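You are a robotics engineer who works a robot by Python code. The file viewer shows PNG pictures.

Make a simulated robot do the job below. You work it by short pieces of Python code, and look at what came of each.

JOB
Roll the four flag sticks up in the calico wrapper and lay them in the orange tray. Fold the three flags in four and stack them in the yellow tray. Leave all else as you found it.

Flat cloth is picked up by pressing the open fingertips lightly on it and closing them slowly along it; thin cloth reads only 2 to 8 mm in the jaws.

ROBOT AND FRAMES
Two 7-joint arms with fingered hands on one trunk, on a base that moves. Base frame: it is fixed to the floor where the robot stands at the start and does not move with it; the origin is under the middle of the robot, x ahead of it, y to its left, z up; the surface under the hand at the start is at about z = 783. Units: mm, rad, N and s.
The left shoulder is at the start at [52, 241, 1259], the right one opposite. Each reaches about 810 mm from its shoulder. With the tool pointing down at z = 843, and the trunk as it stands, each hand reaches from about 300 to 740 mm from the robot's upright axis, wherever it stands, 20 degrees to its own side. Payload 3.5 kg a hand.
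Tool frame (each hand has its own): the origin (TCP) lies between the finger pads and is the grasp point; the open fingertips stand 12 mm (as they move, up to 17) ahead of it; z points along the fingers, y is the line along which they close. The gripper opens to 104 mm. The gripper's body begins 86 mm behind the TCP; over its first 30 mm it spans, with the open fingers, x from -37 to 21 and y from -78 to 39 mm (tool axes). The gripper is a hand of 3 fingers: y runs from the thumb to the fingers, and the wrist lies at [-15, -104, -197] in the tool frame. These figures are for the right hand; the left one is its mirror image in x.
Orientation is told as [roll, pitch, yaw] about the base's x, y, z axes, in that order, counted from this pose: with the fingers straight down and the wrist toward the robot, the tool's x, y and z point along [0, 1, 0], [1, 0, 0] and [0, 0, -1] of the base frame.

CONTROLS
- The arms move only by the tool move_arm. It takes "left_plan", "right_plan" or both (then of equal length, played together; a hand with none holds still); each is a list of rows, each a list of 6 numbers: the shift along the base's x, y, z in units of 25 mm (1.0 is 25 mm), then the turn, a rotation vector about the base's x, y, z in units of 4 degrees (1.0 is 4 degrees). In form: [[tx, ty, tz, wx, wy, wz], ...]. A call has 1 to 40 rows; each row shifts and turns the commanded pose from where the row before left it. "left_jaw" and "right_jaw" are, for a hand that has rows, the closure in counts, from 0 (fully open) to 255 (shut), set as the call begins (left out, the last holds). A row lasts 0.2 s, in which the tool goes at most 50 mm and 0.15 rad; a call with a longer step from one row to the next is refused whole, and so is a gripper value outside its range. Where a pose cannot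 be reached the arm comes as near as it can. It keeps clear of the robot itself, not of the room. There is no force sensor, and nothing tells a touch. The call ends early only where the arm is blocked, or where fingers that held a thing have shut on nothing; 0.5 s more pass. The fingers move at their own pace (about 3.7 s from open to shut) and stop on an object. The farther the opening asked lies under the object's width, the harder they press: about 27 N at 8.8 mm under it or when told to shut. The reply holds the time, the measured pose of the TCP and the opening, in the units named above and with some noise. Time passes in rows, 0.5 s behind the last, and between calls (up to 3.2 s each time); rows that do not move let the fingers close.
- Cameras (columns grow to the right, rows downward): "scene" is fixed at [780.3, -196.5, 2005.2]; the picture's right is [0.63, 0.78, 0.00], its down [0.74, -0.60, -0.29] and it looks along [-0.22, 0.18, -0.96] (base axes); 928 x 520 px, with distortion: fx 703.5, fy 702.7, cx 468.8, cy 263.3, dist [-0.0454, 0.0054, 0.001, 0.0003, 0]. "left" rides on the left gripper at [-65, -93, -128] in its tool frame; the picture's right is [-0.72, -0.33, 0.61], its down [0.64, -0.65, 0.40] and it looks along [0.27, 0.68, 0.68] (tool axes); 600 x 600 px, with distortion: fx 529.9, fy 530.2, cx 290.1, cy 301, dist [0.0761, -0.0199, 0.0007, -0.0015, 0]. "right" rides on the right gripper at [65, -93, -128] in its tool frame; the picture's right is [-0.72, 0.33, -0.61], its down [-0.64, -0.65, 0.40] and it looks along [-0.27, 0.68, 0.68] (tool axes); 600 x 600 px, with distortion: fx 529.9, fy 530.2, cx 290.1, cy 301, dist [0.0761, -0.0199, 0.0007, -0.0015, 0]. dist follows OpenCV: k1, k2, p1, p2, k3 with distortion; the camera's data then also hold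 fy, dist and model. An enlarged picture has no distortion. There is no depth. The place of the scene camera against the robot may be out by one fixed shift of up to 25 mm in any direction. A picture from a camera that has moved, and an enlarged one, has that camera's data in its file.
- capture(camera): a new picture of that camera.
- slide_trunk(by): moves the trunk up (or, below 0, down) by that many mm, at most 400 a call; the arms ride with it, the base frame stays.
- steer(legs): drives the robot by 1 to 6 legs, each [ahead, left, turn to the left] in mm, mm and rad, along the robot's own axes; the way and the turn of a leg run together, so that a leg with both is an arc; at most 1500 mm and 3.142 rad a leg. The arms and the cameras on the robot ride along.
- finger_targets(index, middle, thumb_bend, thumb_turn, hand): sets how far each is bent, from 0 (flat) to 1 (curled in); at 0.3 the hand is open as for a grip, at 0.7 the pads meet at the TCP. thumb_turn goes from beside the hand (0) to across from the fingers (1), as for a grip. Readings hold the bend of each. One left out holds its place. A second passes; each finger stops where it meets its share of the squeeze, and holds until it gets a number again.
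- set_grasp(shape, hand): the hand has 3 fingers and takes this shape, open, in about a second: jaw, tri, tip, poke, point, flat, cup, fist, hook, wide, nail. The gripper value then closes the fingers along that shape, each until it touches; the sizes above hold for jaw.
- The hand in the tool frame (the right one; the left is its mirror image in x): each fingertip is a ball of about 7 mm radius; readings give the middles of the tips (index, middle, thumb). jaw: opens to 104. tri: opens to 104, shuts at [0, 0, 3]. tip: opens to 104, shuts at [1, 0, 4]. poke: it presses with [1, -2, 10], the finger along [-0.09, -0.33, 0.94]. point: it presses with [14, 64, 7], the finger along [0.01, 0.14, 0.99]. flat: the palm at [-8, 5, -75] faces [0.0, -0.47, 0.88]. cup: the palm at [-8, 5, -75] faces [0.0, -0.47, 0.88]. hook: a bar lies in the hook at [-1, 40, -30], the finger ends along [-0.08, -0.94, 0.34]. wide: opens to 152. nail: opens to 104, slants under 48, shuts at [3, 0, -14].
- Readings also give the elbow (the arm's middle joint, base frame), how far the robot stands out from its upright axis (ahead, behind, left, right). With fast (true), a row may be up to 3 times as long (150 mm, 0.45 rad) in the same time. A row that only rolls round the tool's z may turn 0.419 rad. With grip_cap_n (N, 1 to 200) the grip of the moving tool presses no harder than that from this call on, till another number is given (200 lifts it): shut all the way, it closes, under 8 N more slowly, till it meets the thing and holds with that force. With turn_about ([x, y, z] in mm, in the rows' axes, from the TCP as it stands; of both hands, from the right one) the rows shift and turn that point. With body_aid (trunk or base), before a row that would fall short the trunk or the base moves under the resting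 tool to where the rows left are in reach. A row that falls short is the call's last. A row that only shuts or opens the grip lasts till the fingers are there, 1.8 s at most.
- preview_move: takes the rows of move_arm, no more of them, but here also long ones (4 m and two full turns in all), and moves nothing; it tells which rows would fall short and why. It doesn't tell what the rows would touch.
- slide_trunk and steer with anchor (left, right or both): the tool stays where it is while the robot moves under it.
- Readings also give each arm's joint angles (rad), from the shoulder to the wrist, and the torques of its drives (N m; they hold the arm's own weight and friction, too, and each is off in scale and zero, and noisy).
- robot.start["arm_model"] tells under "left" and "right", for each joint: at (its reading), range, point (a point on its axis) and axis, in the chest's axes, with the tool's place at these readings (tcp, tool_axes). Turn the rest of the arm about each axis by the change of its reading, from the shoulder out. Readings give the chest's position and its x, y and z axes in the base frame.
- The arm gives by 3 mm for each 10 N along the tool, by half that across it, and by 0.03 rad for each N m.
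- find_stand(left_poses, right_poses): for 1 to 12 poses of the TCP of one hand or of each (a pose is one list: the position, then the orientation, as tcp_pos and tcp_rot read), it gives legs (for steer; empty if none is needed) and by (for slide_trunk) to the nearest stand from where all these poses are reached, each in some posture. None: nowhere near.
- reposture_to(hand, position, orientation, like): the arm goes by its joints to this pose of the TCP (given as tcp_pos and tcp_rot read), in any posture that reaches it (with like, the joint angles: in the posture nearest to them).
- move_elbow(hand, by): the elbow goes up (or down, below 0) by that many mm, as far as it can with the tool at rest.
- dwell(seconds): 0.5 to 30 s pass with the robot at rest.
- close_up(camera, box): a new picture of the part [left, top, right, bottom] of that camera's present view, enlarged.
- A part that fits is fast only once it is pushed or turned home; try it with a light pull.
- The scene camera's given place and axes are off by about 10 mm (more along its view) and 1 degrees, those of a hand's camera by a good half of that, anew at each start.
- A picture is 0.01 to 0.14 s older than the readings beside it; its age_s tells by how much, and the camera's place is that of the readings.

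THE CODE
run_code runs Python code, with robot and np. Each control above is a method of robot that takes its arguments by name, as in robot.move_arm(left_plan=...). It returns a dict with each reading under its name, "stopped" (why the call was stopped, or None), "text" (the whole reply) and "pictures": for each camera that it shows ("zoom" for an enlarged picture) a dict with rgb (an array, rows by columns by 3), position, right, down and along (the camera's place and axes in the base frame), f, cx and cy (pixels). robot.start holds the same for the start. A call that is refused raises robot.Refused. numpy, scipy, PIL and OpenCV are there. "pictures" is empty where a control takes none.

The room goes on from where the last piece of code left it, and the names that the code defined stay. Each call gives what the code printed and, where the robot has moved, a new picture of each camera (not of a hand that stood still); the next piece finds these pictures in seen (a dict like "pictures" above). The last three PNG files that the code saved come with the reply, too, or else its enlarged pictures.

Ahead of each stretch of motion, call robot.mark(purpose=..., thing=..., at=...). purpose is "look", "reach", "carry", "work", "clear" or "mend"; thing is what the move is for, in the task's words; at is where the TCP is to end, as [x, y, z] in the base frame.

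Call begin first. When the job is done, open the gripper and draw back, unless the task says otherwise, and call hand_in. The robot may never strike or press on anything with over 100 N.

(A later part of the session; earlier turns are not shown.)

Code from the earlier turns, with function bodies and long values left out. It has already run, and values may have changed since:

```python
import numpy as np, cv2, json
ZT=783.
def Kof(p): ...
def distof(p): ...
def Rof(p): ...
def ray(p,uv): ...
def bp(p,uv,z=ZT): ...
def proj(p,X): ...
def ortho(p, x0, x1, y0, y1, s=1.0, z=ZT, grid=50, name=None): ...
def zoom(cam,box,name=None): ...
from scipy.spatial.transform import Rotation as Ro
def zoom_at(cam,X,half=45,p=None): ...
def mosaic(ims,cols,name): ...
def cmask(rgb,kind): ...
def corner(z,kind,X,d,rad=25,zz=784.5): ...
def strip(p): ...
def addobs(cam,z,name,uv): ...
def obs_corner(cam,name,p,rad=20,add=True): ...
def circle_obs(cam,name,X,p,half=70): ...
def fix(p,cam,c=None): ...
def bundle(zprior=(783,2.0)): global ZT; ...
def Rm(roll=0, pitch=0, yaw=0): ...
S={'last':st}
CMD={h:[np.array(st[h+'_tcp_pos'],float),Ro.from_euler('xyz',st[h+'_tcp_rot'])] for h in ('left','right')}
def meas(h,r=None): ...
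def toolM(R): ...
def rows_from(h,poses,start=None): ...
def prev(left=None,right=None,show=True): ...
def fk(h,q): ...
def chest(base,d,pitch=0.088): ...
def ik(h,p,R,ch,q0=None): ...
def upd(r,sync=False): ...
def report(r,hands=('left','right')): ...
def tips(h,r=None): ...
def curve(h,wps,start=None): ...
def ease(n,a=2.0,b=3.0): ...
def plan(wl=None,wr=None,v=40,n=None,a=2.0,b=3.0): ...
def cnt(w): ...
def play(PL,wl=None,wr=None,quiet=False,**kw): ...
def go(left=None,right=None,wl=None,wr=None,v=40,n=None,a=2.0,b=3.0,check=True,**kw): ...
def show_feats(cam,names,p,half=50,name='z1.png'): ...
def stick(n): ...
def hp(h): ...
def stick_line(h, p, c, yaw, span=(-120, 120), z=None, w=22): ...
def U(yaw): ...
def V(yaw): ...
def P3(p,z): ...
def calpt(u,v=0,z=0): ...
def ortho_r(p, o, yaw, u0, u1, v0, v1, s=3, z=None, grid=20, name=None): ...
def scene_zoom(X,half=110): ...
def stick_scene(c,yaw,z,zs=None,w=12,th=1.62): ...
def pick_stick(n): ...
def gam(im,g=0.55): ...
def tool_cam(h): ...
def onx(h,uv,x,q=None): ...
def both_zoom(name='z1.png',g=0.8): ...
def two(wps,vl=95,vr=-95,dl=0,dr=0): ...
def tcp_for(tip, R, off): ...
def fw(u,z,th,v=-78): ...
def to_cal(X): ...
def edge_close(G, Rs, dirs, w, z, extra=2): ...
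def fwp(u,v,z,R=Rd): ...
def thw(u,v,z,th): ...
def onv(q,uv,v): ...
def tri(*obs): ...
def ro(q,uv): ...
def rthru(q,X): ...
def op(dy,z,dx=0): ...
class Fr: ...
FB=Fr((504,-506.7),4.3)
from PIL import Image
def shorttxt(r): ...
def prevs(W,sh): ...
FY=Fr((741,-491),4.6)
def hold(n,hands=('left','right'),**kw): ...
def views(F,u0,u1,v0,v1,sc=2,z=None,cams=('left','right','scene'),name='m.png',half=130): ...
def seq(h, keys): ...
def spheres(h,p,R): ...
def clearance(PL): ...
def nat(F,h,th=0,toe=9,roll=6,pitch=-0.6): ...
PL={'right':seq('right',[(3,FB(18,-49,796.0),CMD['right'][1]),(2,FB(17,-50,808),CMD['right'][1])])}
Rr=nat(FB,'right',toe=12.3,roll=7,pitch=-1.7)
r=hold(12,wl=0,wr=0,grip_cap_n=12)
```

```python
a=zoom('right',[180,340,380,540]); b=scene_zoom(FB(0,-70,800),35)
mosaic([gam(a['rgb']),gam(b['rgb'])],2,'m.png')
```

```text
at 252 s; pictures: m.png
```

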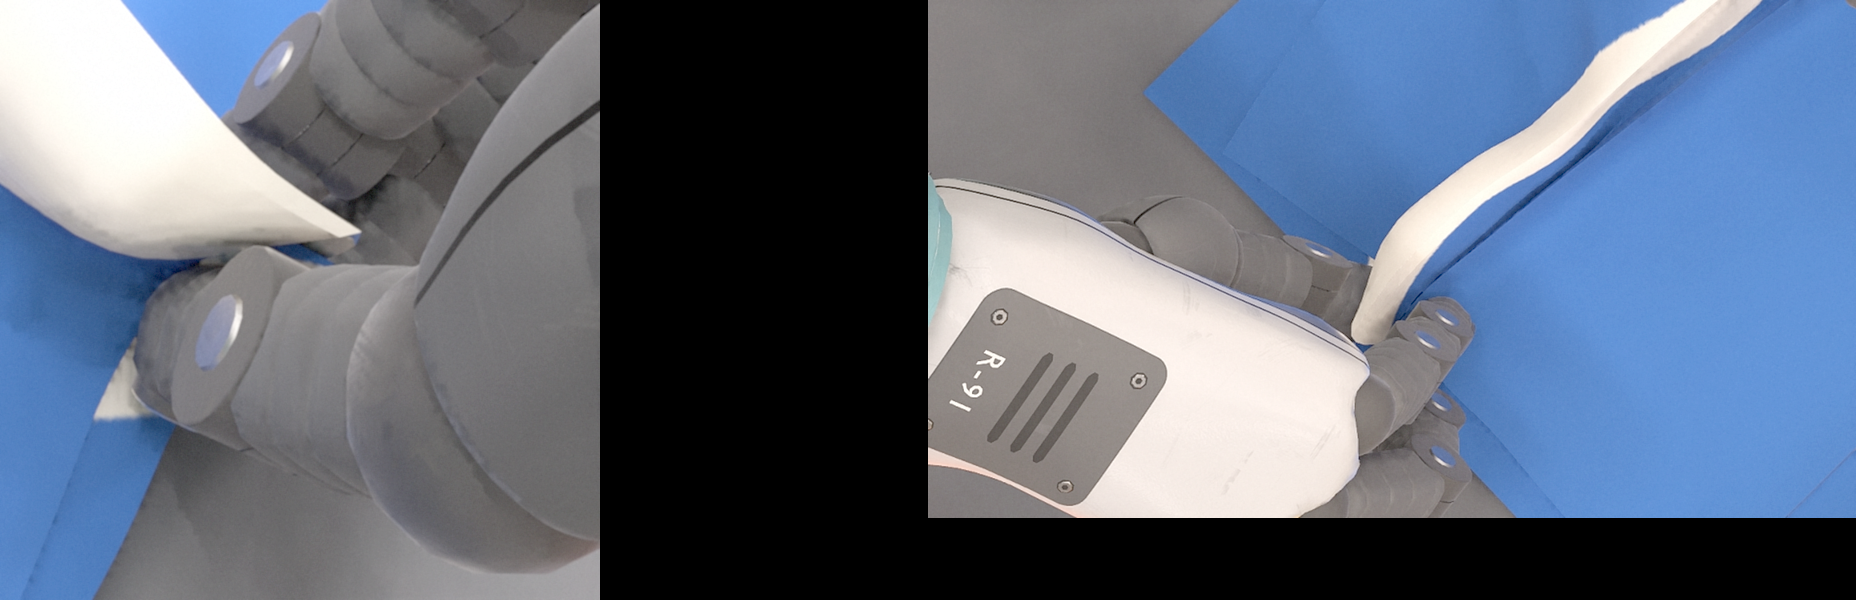

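```python
Rr2=nat(FB,'right',toe=10,roll=7,pitch=-0.8)
PL={'right':seq('right',[(2,FB(0,-71.5,799),Rr),(2,FB(-1,-70,799.5),Rr),(3,FB(-1,-57,799.5),Rr2)])}
print(clearance(PL))
r=play(PL,wr=22)
r=play({'right':seq('right',[(3,FB(-1,-57,798),Rr2),(3,FB(-1,-57,798),Rr2)])},wr=0,grip_cap_n=15)
print(r['right_fingertips'])
a=zoom('right',[130,290,430,590]); b=scene_zoom(FB(0,0,800),60)
mosaic([gam(a['rgb']),gam(b['rgb'])],2,'m.png')
```

```text
[43, 43, 43, 42, 36, 30, 24]
right t=254.2 [ 506.7 -563.6  799.9] rpy [ 6.8 -0.9 14.4] err [-0.6  0.   0.4] w 22.4 tips [[522.7, -553.0, 796.2], [526.7, -569.2, 795.1], [488.8, -567.8, 796.2]] elbow [308.0, -884.0, 951.0]
right t=256.7 [ 507.4 -563.7  800.5] rpy [ 6.8 -0.9 14.5] err [ 0.1 -0.1  2.5] w 0.0 tips [[506.2, -553.8, 797.1], [512.8, -573.4, 794.7], [494.0, -565.3, 796.7]] elbow [308.0, -884.0, 951.9]
[[9.4, 1.3, 4.6], [-11.4, 2.7, 4.5], [1.4, -13.4, 3.8]]
at 257 s; pictures: scene, right, m.png
```

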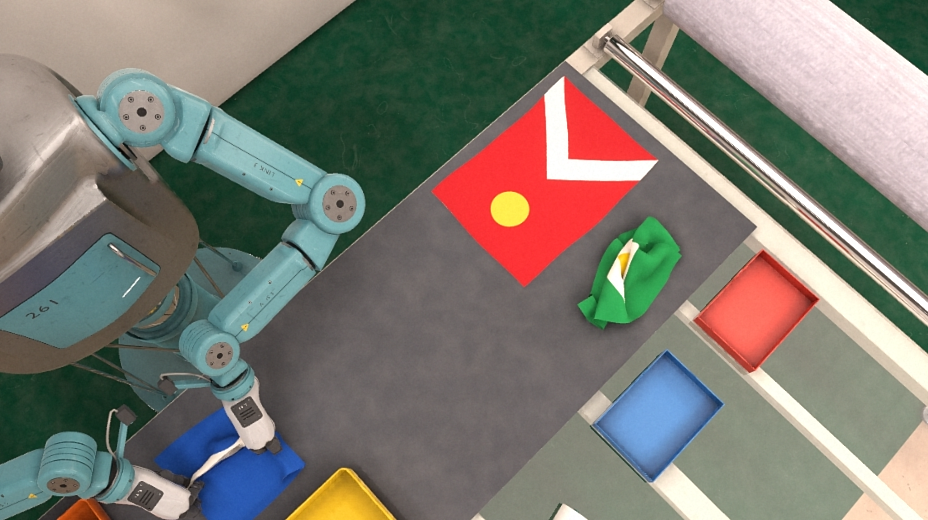

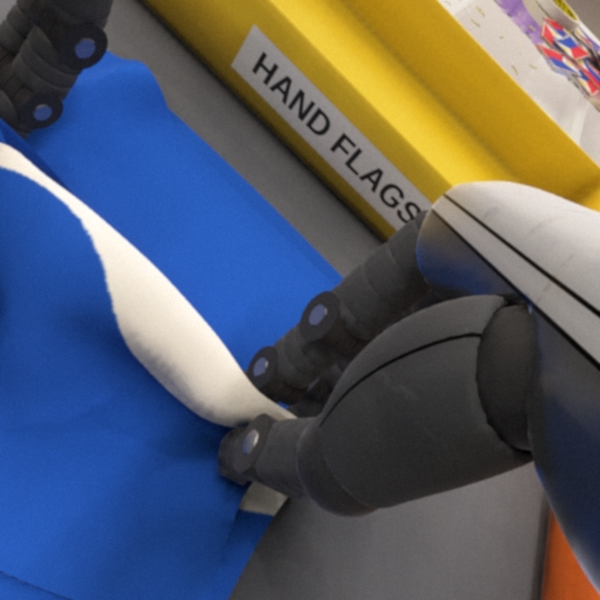

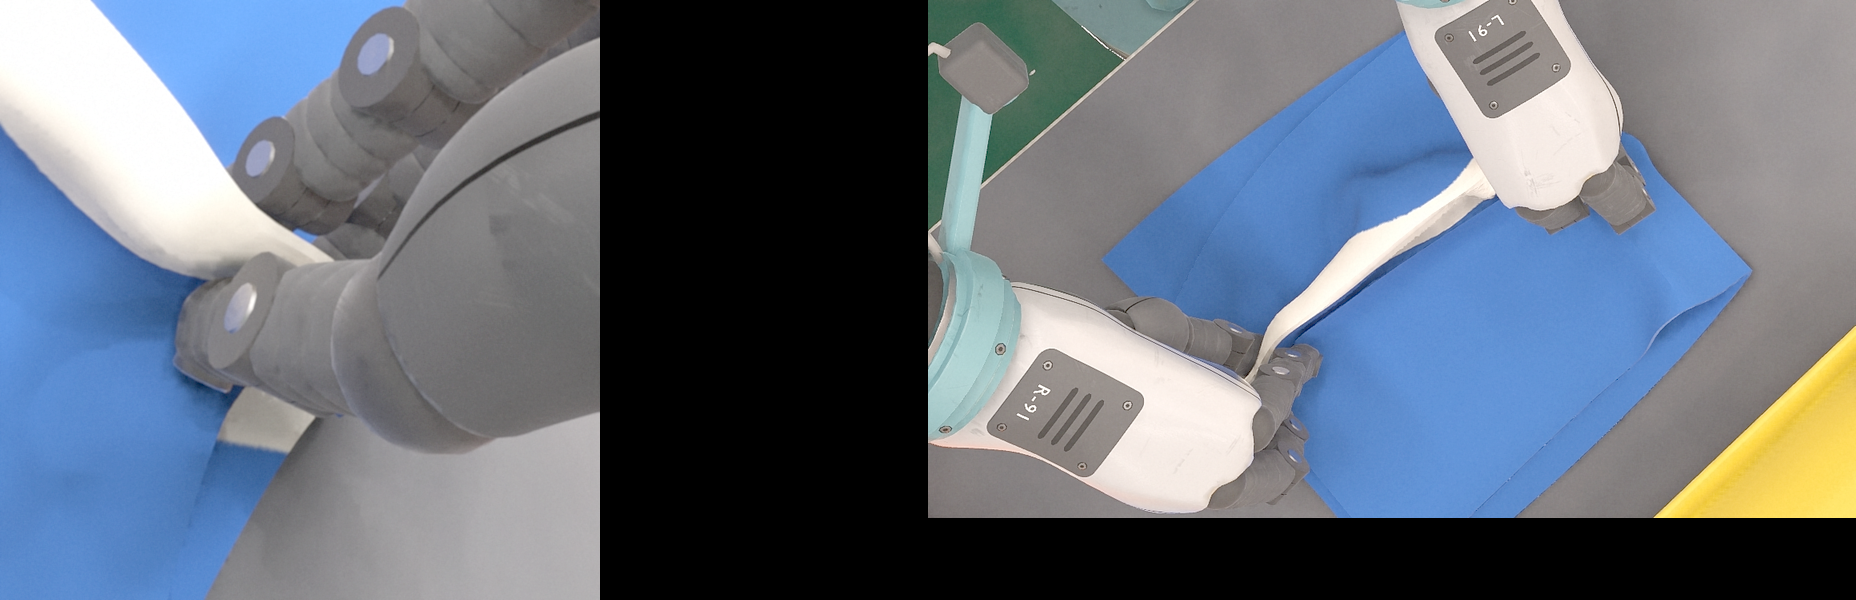

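```python
ps=scene_zoom(FB(0,0,790),62)
a=FB.view(ps,-110,120,-110,120,sc=4,z=ZT+2.5)
pl=fix(hp('left'),'left'); b=FB.view(pl,-110,120,-110,120,sc=4,z=ZT+2.5)
mosaic([gam(a),gam(b)],2,'m.png')
print(FB.inv(tips('right')).round(1),FB.inv(tips('left')).round(1))
```

```text
[[ -1.3 -47.1 797.1]
 [  3.8 -67.2 794.7]
 [-14.3 -57.6 796.7]] [[ 11.9  70.5 794.5]
 [ 16.6  86.9 792.8]
 [ -1.   78.2 796. ]]
at 257 s; pictures: m.png
```

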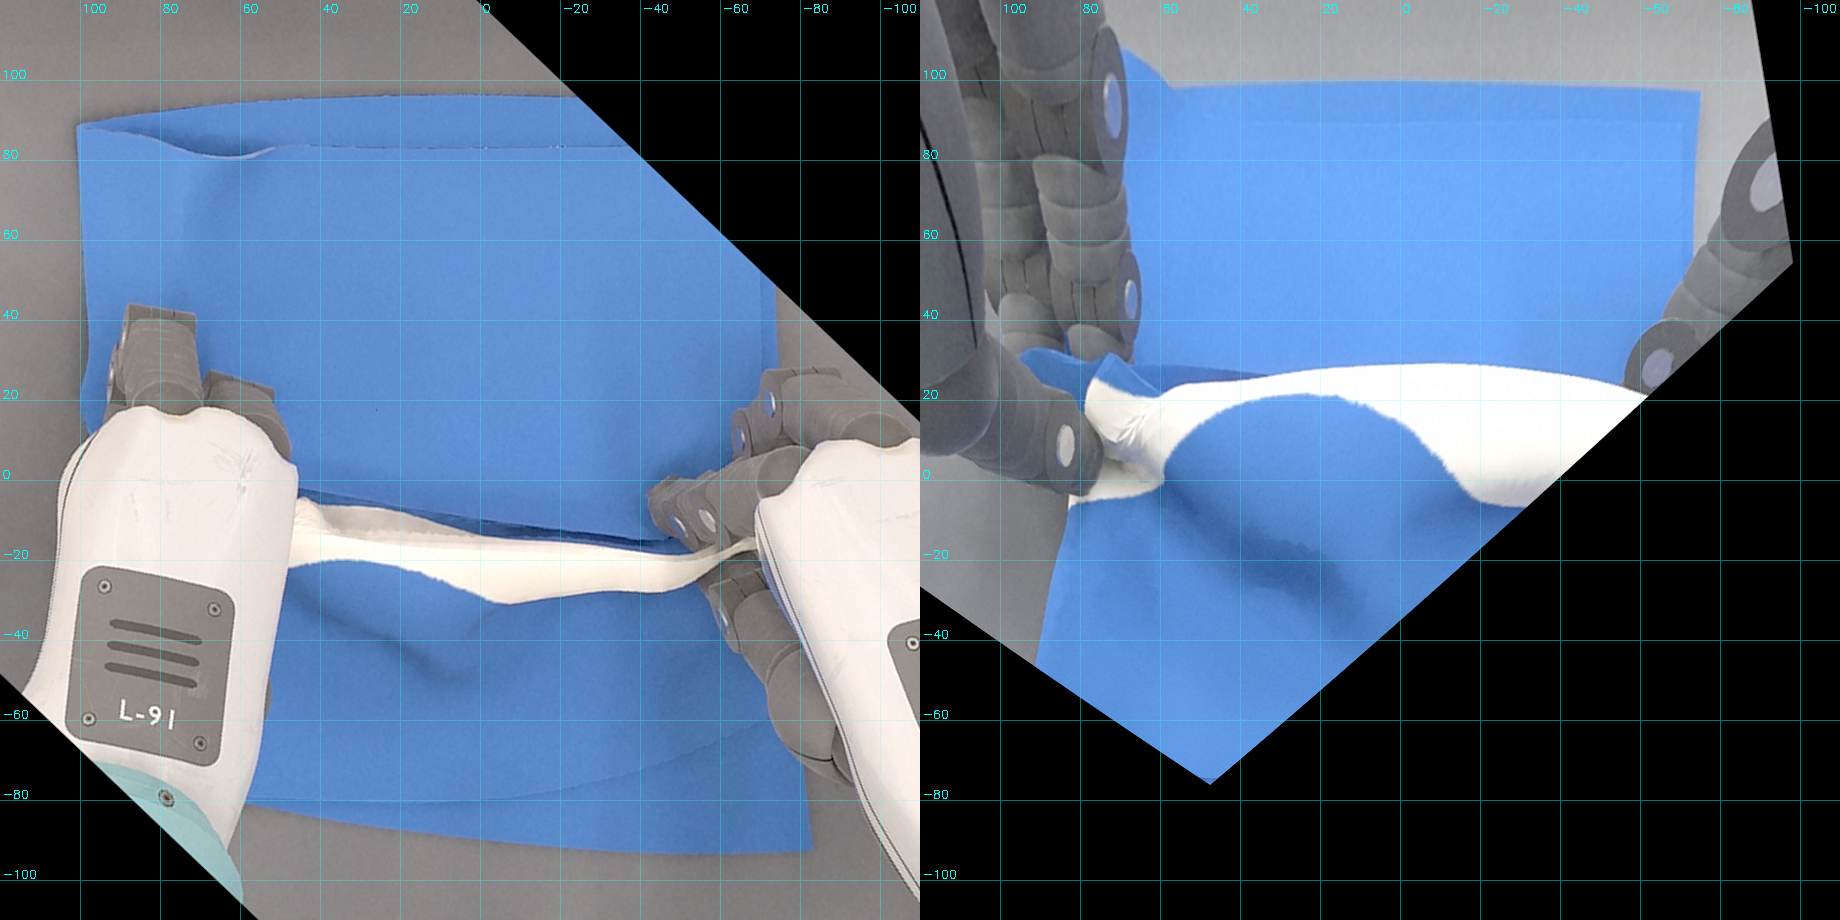

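```python
R0={h:CMD[h][1] for h in CMD}
def lean(F,R,th): return Ro.from_rotvec(-np.radians(th)*V(F.y))*R
VV={'left':67.5,'right':-67.5}; DU={'left':4,'right':0}
for th0,th1,th2 in [(5,0,15),(10,10,18),(12,15,22)]:
    W={h:[(CMD[h][0]+[0,0,60],R0[h]),(FB(60,VV[h]+10,955),R0[h]),(FY(-78+DU[h],VV[h],950),lean(FY,R0[h],th0)),(FY(-80+DU[h],VV[h],890),lean(FY,R0[h],th0)),(FY(22+DU[h],VV[h],805),lean(FY,R0[h],th1)),(FY(65+DU[h],VV[h],803),lean(FY,R0[h],th2)),(FY(55+DU[h],VV[h],850),lean(FY,R0[h],th2))] for h in VV}
    print(th0,th1,th2,prevs(W,(0,0)),'||',prevs(W,(25,0)),'||',prevs(W,(20,0,-50)))
print({k:v for k,v in S['last'].items() if k not in('pictures','text') and ('base' in k or 'stand' in k or 'robot' in k or 'trunk' in k)})
print(S['last']['text'][-900:])
```

```text
5 0 15 OK || OK || OK
10 10 18 OK || OK || OK
12 15 22 OK || OK || OK
{'trunk travel left (down, up)': [-269.0, 485.0], 'robot x, y, heading': [75.5, -496.9, 0.071], 'stands out': [480.0, 240.0, 430.0, 480.0]}
.7]]
left_joint angles: [0.897, 0.508, -1.342, 2.061, 0.236, -1.407, 1.307]
left_joint torques: [10.93, 1.27, 3.73, 3.66, -0.09, -0.12, -0.04]
left_elbow: [317.0, -116.0, 972.0]
right_tcp_pos: [507.4, -563.7, 800.5]
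right_tcp_rot: [0.119, -0.016, 0.253]
right_gripper_width: 0.0
right_shape: jaw
right_bend: [0.69, 0.7, 0.7, 1.0]
right_fingertips: [[9.4, 1.3, 4.6], [-11.4, 2.7, 4.5], [1.4, -13.4, 3.8]]
right_joint angles: [0.634, 0.646, -1.026, 2.171, 0.258, -1.34, 1.042]
right_joint torques: [6.0, 1.4, 4.34, 3.8, 0.03, 0.08, -0.05]
right_elbow: [308.0, -884.0, 951.9]
right joints allow a turn about the tool's z of: [0.873, -4.014]
trunk travel left (down, up): [-269.0, 485.0]
robot x, y, heading: [75.5, -496.9, 0.071]
stands out: [480.0, 240.0, 430.0, 480.0]
chest position: [130.0, -492.8, 1174.7]
chest axes: [[0.9859, 0.0669, -0.1536], [-0.0677, 0.9977, 0.0001], [0.1532, 0.0103, 0.9881]]
at 257 s; pictures: scene
```

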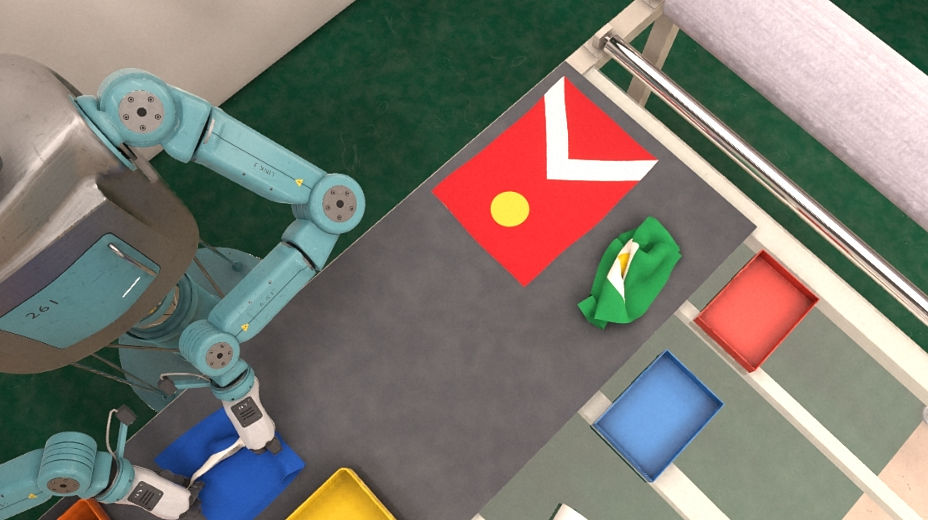

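```python
robot.mark(purpose='carry',thing='blue flag to the yellow tray',at=FY(22,-68,805).tolist())
VV={'left':68,'right':-68}; DU={'left':0,'right':3}
W={h:[(CMD[h][0]+[3,0,55],R0[h]),(FB(50+(5 if h=='left' else 0),VV[h]+8,945),R0[h]),(FY(-72+DU[h],VV[h],952),lean(FY,R0[h],0))] for h in VV}
PL=plan(W['left'],W['right'],v=28); print(clearance(PL))
r=go(W['left'],W['right'],v=28)
views(FY,-140,140,-190,190,sc=2.2,z=833)
```

```text
Traceback (most recent call last):
  File "code94", line 5, in <module>
    PL=plan(W['left'],W['right'],v=28); print(clearance(PL))
                                              ~~~~~~~~~^^^^
  File "code83", line 13, in clearance
    a,ra=spheres('left',*q['left']); b,rb=spheres('right',*q['right'])
         ~~~~~~~^^^^^^^^^^^^^^^^^^^
  File "code83", line 7, in spheres
    M=toolM(R); s=np.array([-1,1,1]) if h=='left' else np.ones(3)
  File "code7", line 9, in toolM
    def toolM(R): return R.as_matrix()@R0
                         ~~~~~~~~~~~~~^~~
ValueError: matmul: Input operand 1 does not have enough dimensions (has 0, gufunc core with signature (n?,k),(k,m?)->(n?,m?) requires 1)
at 257 s; pictures: none, as the robot has not moved
```

```python
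RG=dict(R0); R0=np.array([[0,1,0],[1,0,0],[0,0,-1]],float)
print(tips('right').round(1))
W={h:[(CMD[h][0]+[3,0,55],RG[h]),(FB(50+(5 if h=='left' else 0),VV[h]+8,945),RG[h]),(FY(-72+DU[h],VV[h],952),RG[h])] for h in VV}
PL=plan(W['left'],W['right'],v=28); print(clearance(PL))
r=go(W['left'],W['right'],v=28)
views(FY,-140,140,-190,190,sc=2.2,z=833)
```

```text
[[ 506.2 -553.8  797.1]
 [ 512.8 -573.4  794.7]
 [ 494.  -565.3  796.7]]
[24, 24, 24, 24, 25, 25, 25, 25, 25, 25, 25, 25, 25]
left t=259.7 [ 663.9 -429.5  952.6] rpy [-6.  -0.9 -5. ] err [ 0.1 -0.5  0.6] w 7.6 tips [[670.7, -436.6, 950.4], [673.5, -419.8, 948.8], [657.4, -429.9, 951.9]] elbow [404.0, -166.0, 1066.0]
right t=259.7 [ 677.6 -564.8  952.3] rpy [ 6.8 -0.8 14.5] err [-0.1 -0.5  0.3] w 0.0 tips [[676.4, -555.8, 949.5], [683.0, -574.5, 946.5], [664.2, -566.4, 948.5]] elbow [418.0, -824.0, 1032.0]
at 260 s; pictures: scene, right, left, m.png
```

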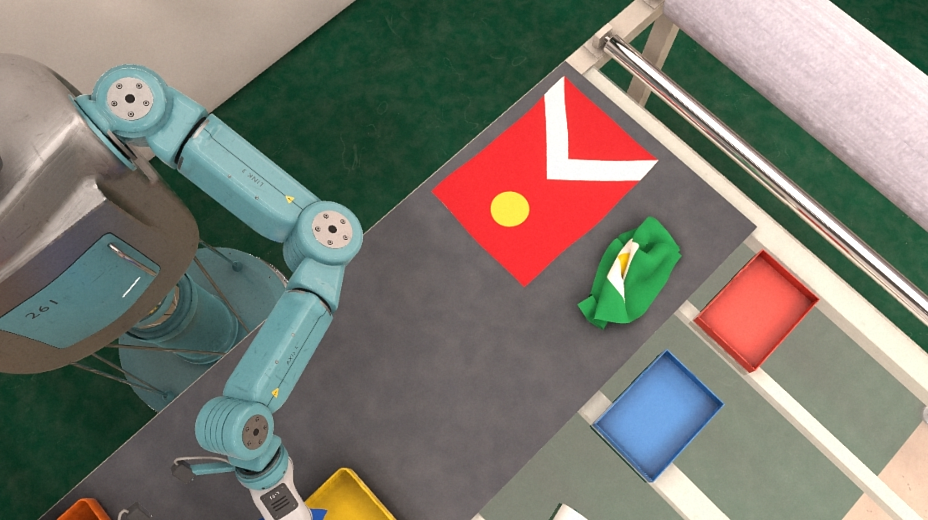

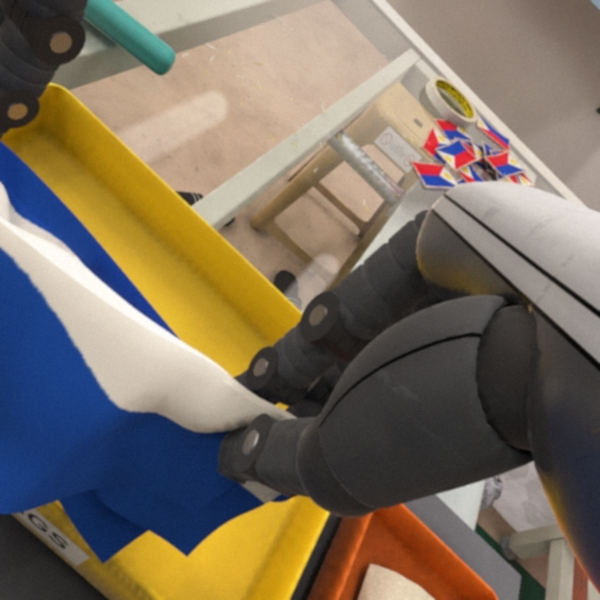

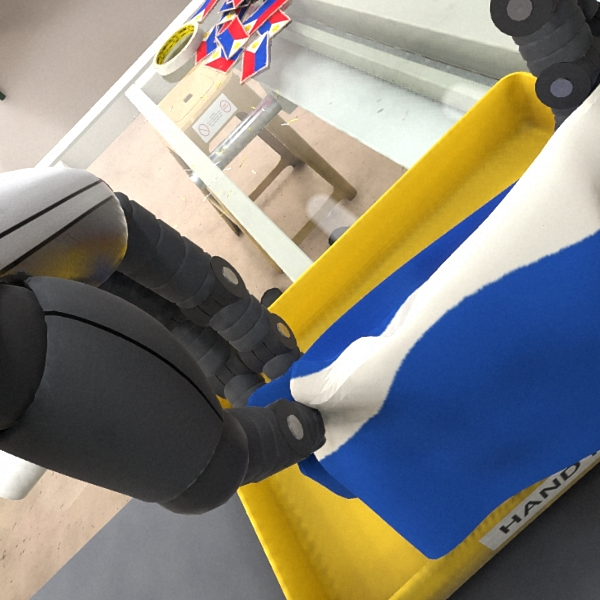

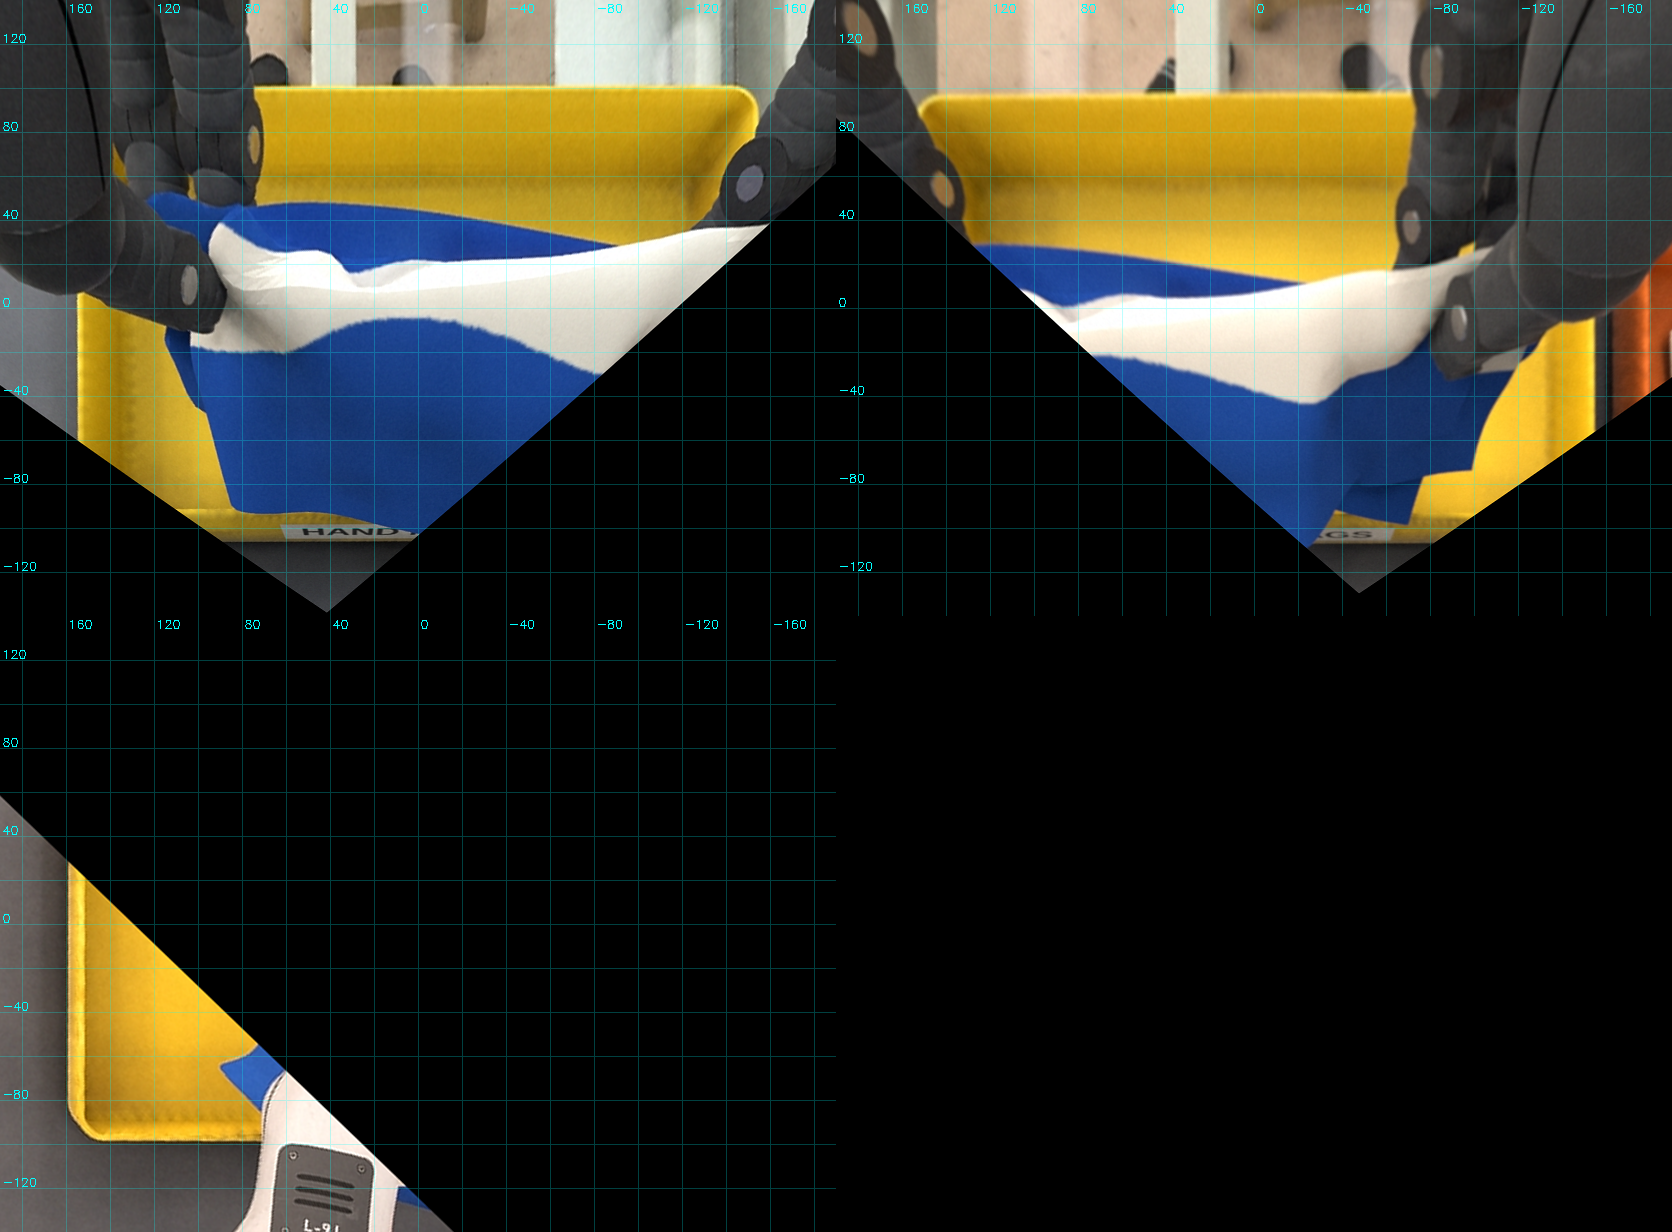

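```python
pl=fix(hp('left'),'left'); pr=fix(hp('right'),'right'); ps=scene_zoom(FY(-70,90,880),50)
def big(im,s=1.5): return cv2.resize(gam(im),None,fx=s,fy=s,interpolation=cv2.INTER_CUBIC)
mosaic([big(pl['rgb']),big(pr['rgb']),gam(ps['rgb'])],2,'m.png')
for nm,p,uv in [('L sil',pl,(400,268)),('L sil2',pl,(480,208)),('R sil',pr,(100,240)),('R c1',pr,(187,555)),('R c2',pr,(103,561)),('L c',pl,(435,558))]:
    print(nm,[FY.inv(bp(p,uv,z)).round(0).ravel().tolist() for z in (940,910,880,850)])
```

```text
L sil [[-50.0, 10.0, 940.0], [-24.0, 5.0, 910.0], [2.0, 1.0, 880.0], [27.0, -4.0, 850.0]]
L sil2 [[-55.0, -23.0, 940.0], [-30.0, -34.0, 910.0], [-6.0, -46.0, 880.0], [19.0, -57.0, 850.0]]
R sil [[-56.0, 15.0, 940.0], [-33.0, 25.0, 910.0], [-11.0, 34.0, 880.0], [12.0, 44.0, 850.0]]
R c1 [[-113.0, -72.0, 940.0], [-102.0, -80.0, 910.0], [-91.0, -87.0, 880.0], [-80.0, -94.0, 850.0]]
R c2 [[-128.0, -55.0, 940.0], [-119.0, -59.0, 910.0], [-111.0, -63.0, 880.0], [-103.0, -67.0, 850.0]]
L c [[-127.0, 61.0, 940.0], [-117.0, 67.0, 910.0], [-107.0, 73.0, 880.0], [-97.0, 79.0, 850.0]]
at 261 s; pictures: m.png
```

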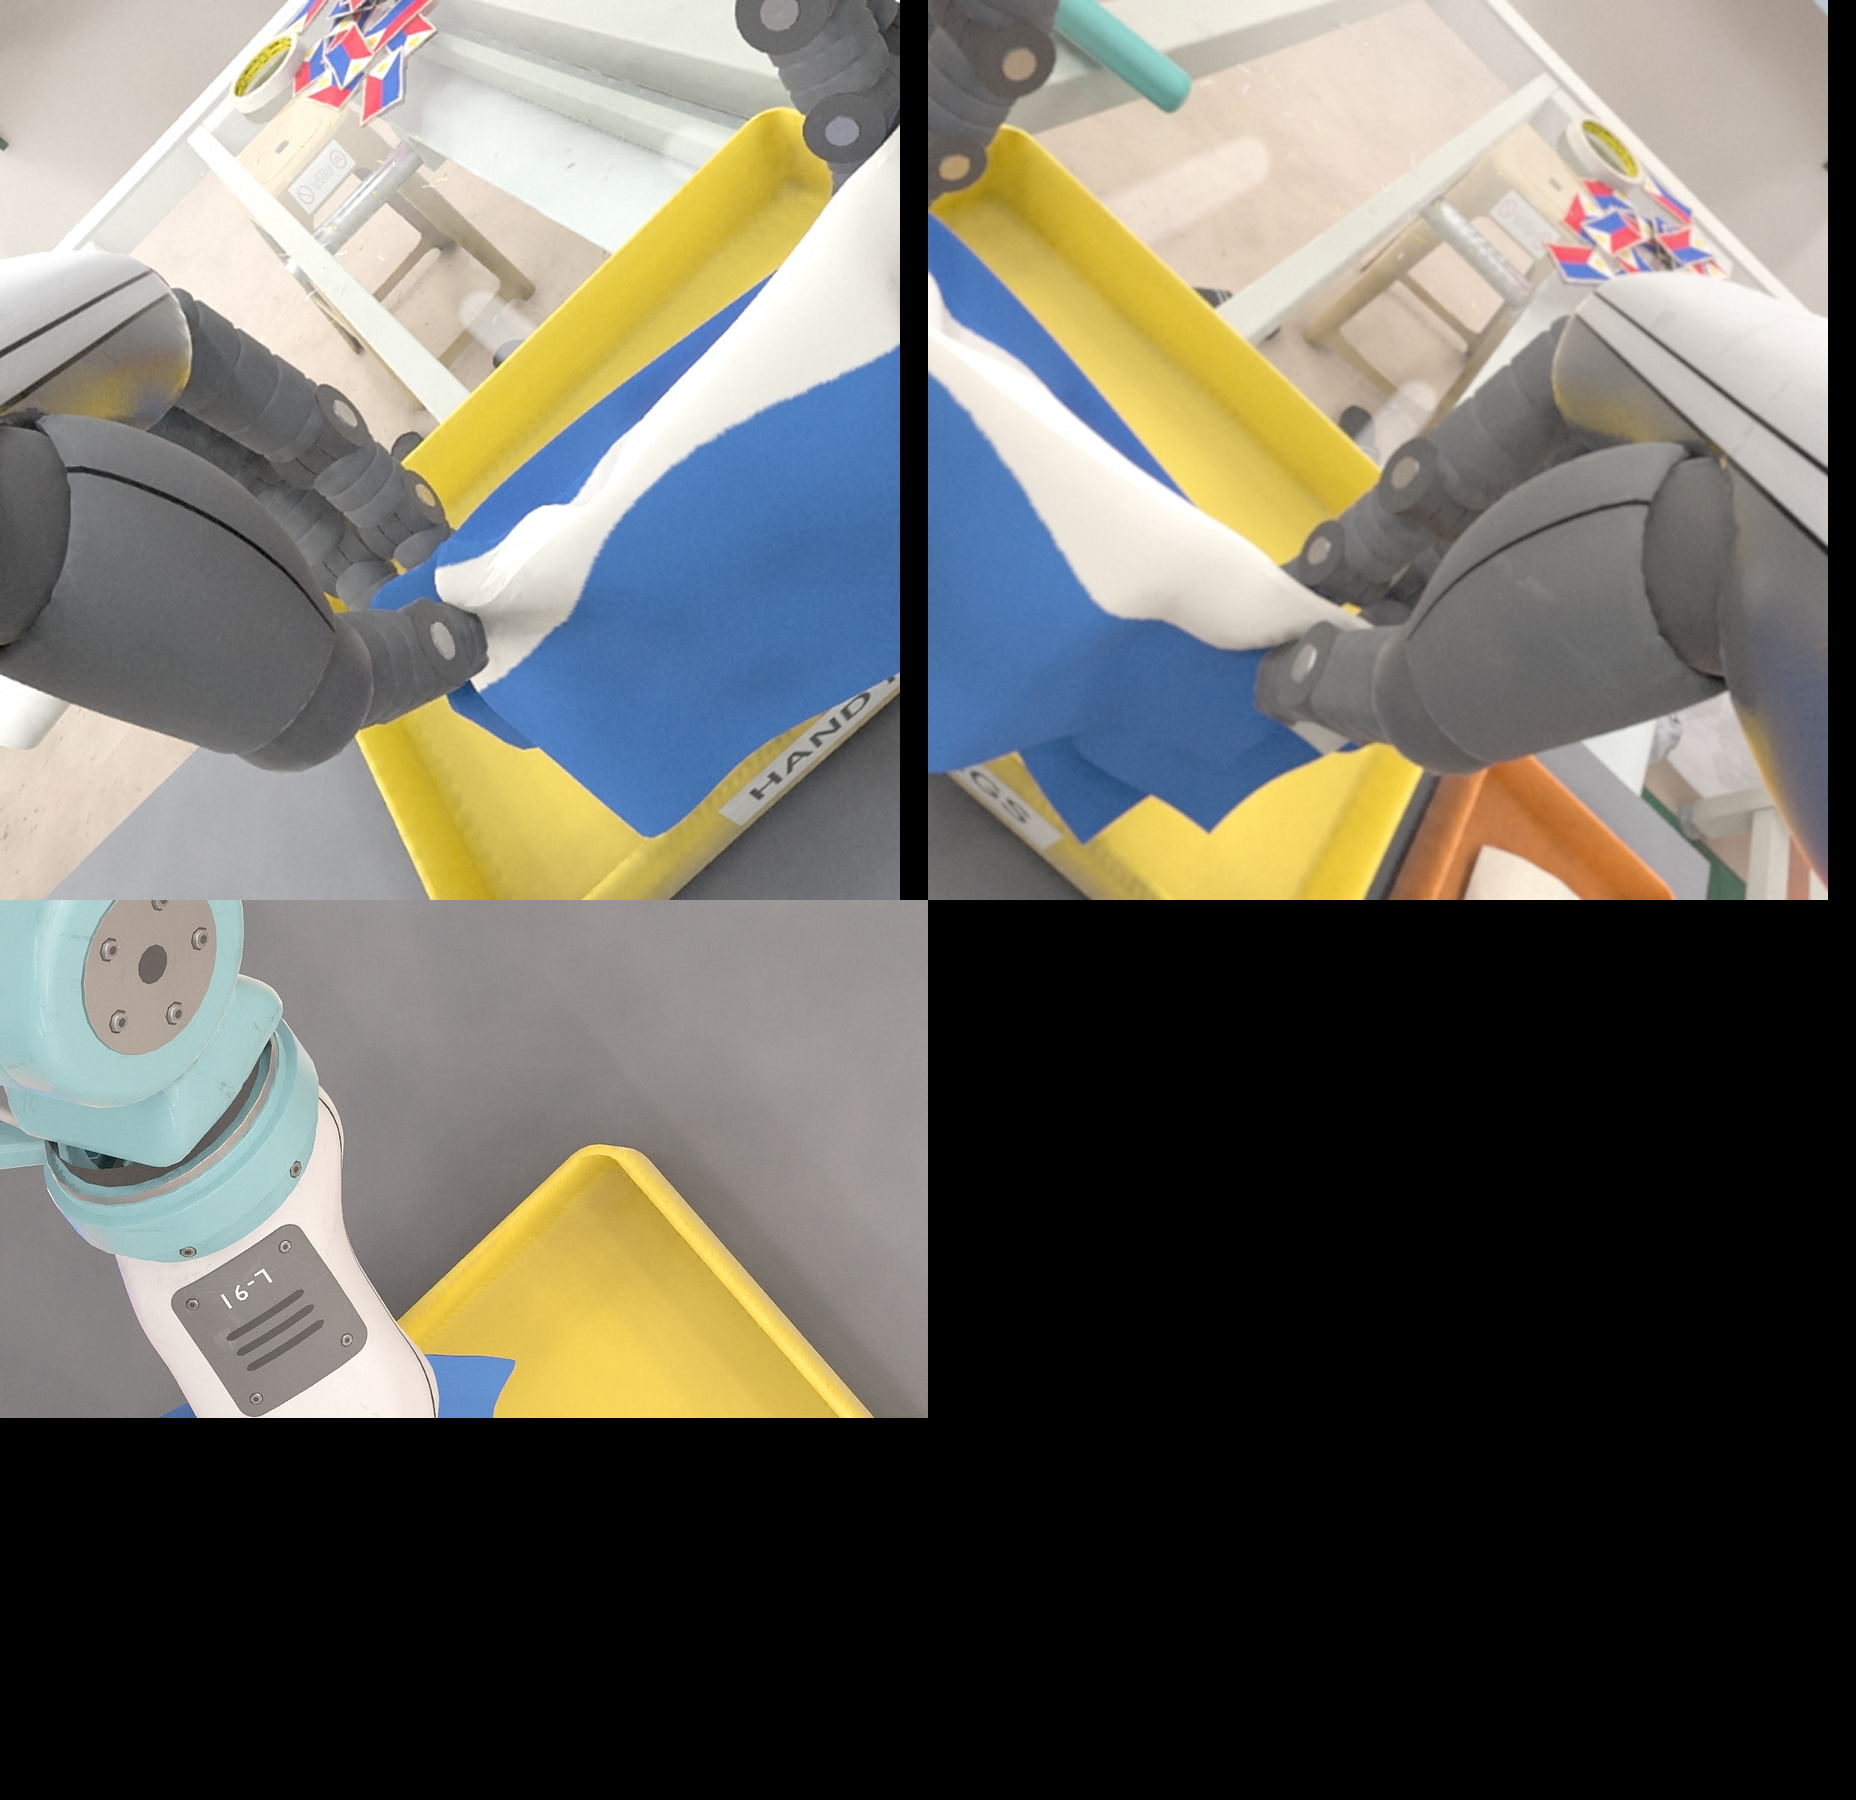

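```python
W={h:[(FY(-150+DU[h],VV[h],935),RG[h]),(FY(-168+DU[h],VV[h],895),RG[h]),(FY(-140+DU[h],VV[h],885),RG[h]),(FY(-85+DU[h],VV[h],880),RG[h]),(FY(-40+DU[h],VV[h],862),RG[h])] for h in VV}
r=go(W['left'],W['right'],v=22)
pl=fix(hp('left'),'left'); pr=fix(hp('right'),'right'); ps=scene_zoom(FY(-70,90,850),50)
Image.fromarray(gam(ps['rgb'])).save('z.png')
```

```text
left t=264.2 [ 695.4 -426.5  862. ] rpy [-6.  -1.  -4.9] err [-0.3 -0.1  0. ] w 7.6 tips [[702.3, -433.6, 859.8], [705.0, -416.7, 858.2], [688.9, -426.9, 861.3]] elbow [396.0, -182.0, 1037.0]
right t=264.2 [ 709.5 -561.7  862.2] rpy [ 6.8 -0.8 14.5] err [-0.1  0.   0.2] w 0.0 tips [[708.3, -552.7, 859.4], [714.9, -571.4, 856.4], [696.1, -563.3, 858.4]] elbow [408.0, -807.0, 1006.0]
at 264 s; pictures: scene, right, left, z.png
```

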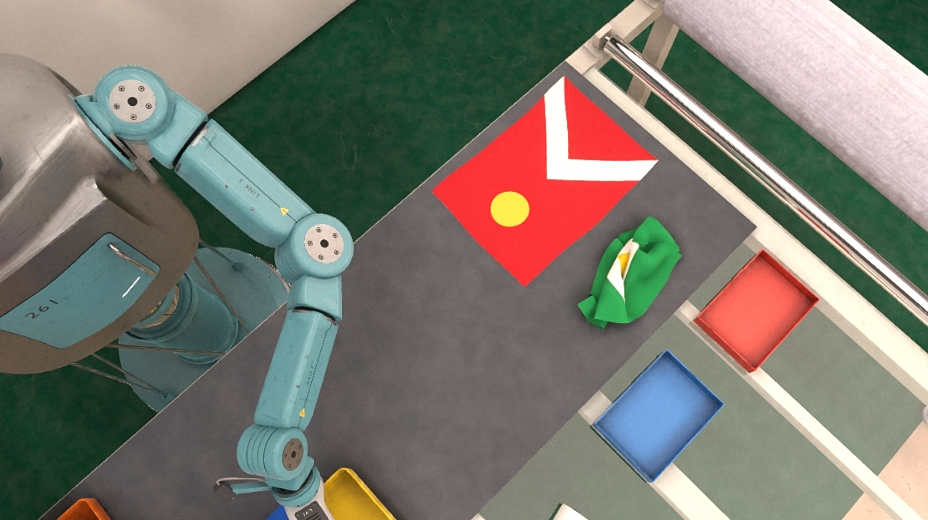

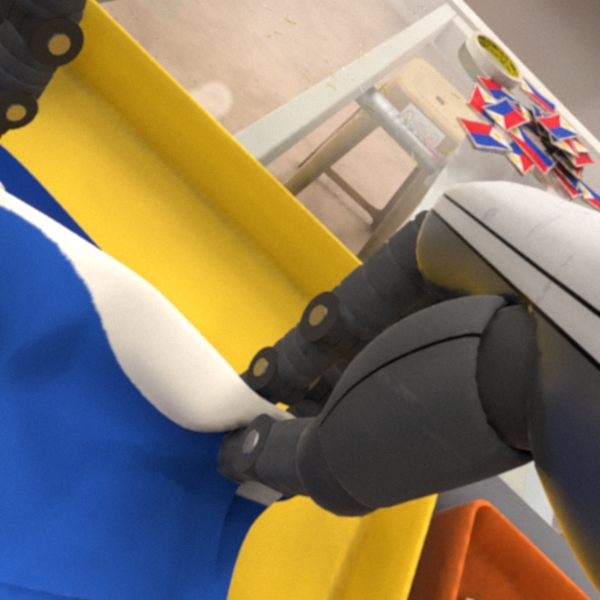

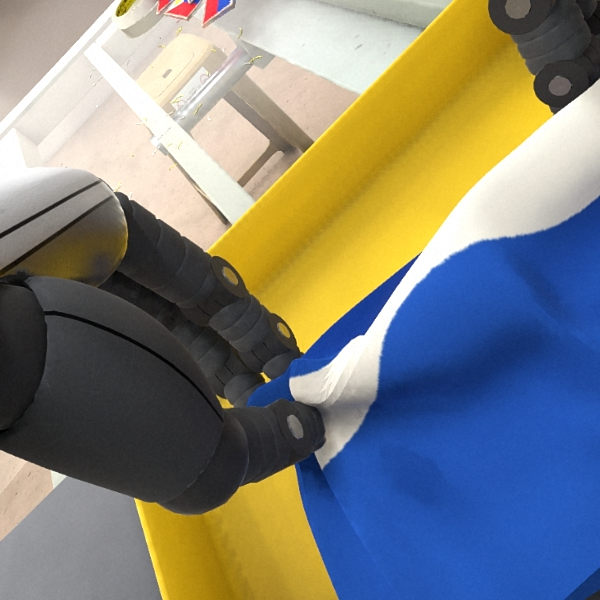

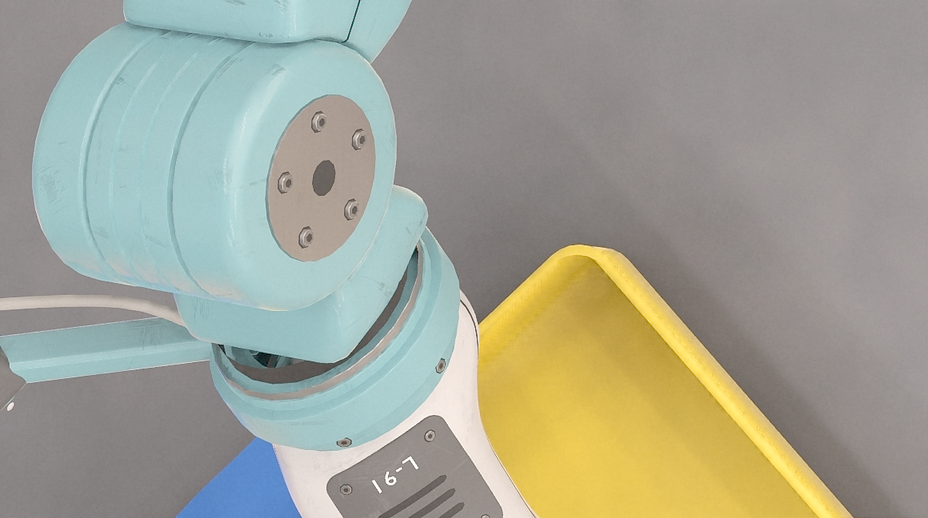

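```python
for th in (-12,-8,-4,0):
    W={h:[(FY(-2+DU[h],VV[h],835),lean(FY,RG[h],th/2)),(FY(24+DU[h],VV[h],806),lean(FY,RG[h],th))] for h in VV}
    t=prevs(W,(0,0)); print(th,t)
    if t=='OK': break
r=go(W['left'],W['right'],v=14)
views(FY,-110,110,-160,160,sc=2.6,z=789,cams=('left','right'))
```

```text
-12 left hand would fall short: row 2 (row 2: the arm is stretched; short by 12.0 mm and 0.035 rad; the last pose is in reach with the trunk moved by -150.0 mm; with body_aid the robot looks for a place from which the rows are in reac | right hand would fall short: row 2 (row 2: the arm is stretched; short by 4.0 mm and 0.017 rad; the last pose is in reach with the trunk moved by -100.0 mm; with body_aid the robot looks for a place from which the rows are in reac
-8 OK
left t=266.6 [ 756.9 -421.2  807.1] rpy [-7.2  6.5 -4.8] err [-2.6  0.1  1.1] w 7.6 tips [[763.6, -428.6, 804.3], [765.9, -411.5, 802.0], [750.3, -421.6, 807.3]] elbow [417.0, -303.0, 1081.0]
right t=266.6 [ 773.3 -556.8  806.8] rpy [ 8.2  6.6 14.2] err [-0.1 -0.2  0.8] w 0.0 tips [[771.7, -547.8, 804.1], [777.8, -566.6, 800.5], [759.5, -558.3, 804.8]] elbow [444.0, -709.0, 1055.0]
at 267 s; pictures: scene, right, left, m.png
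```

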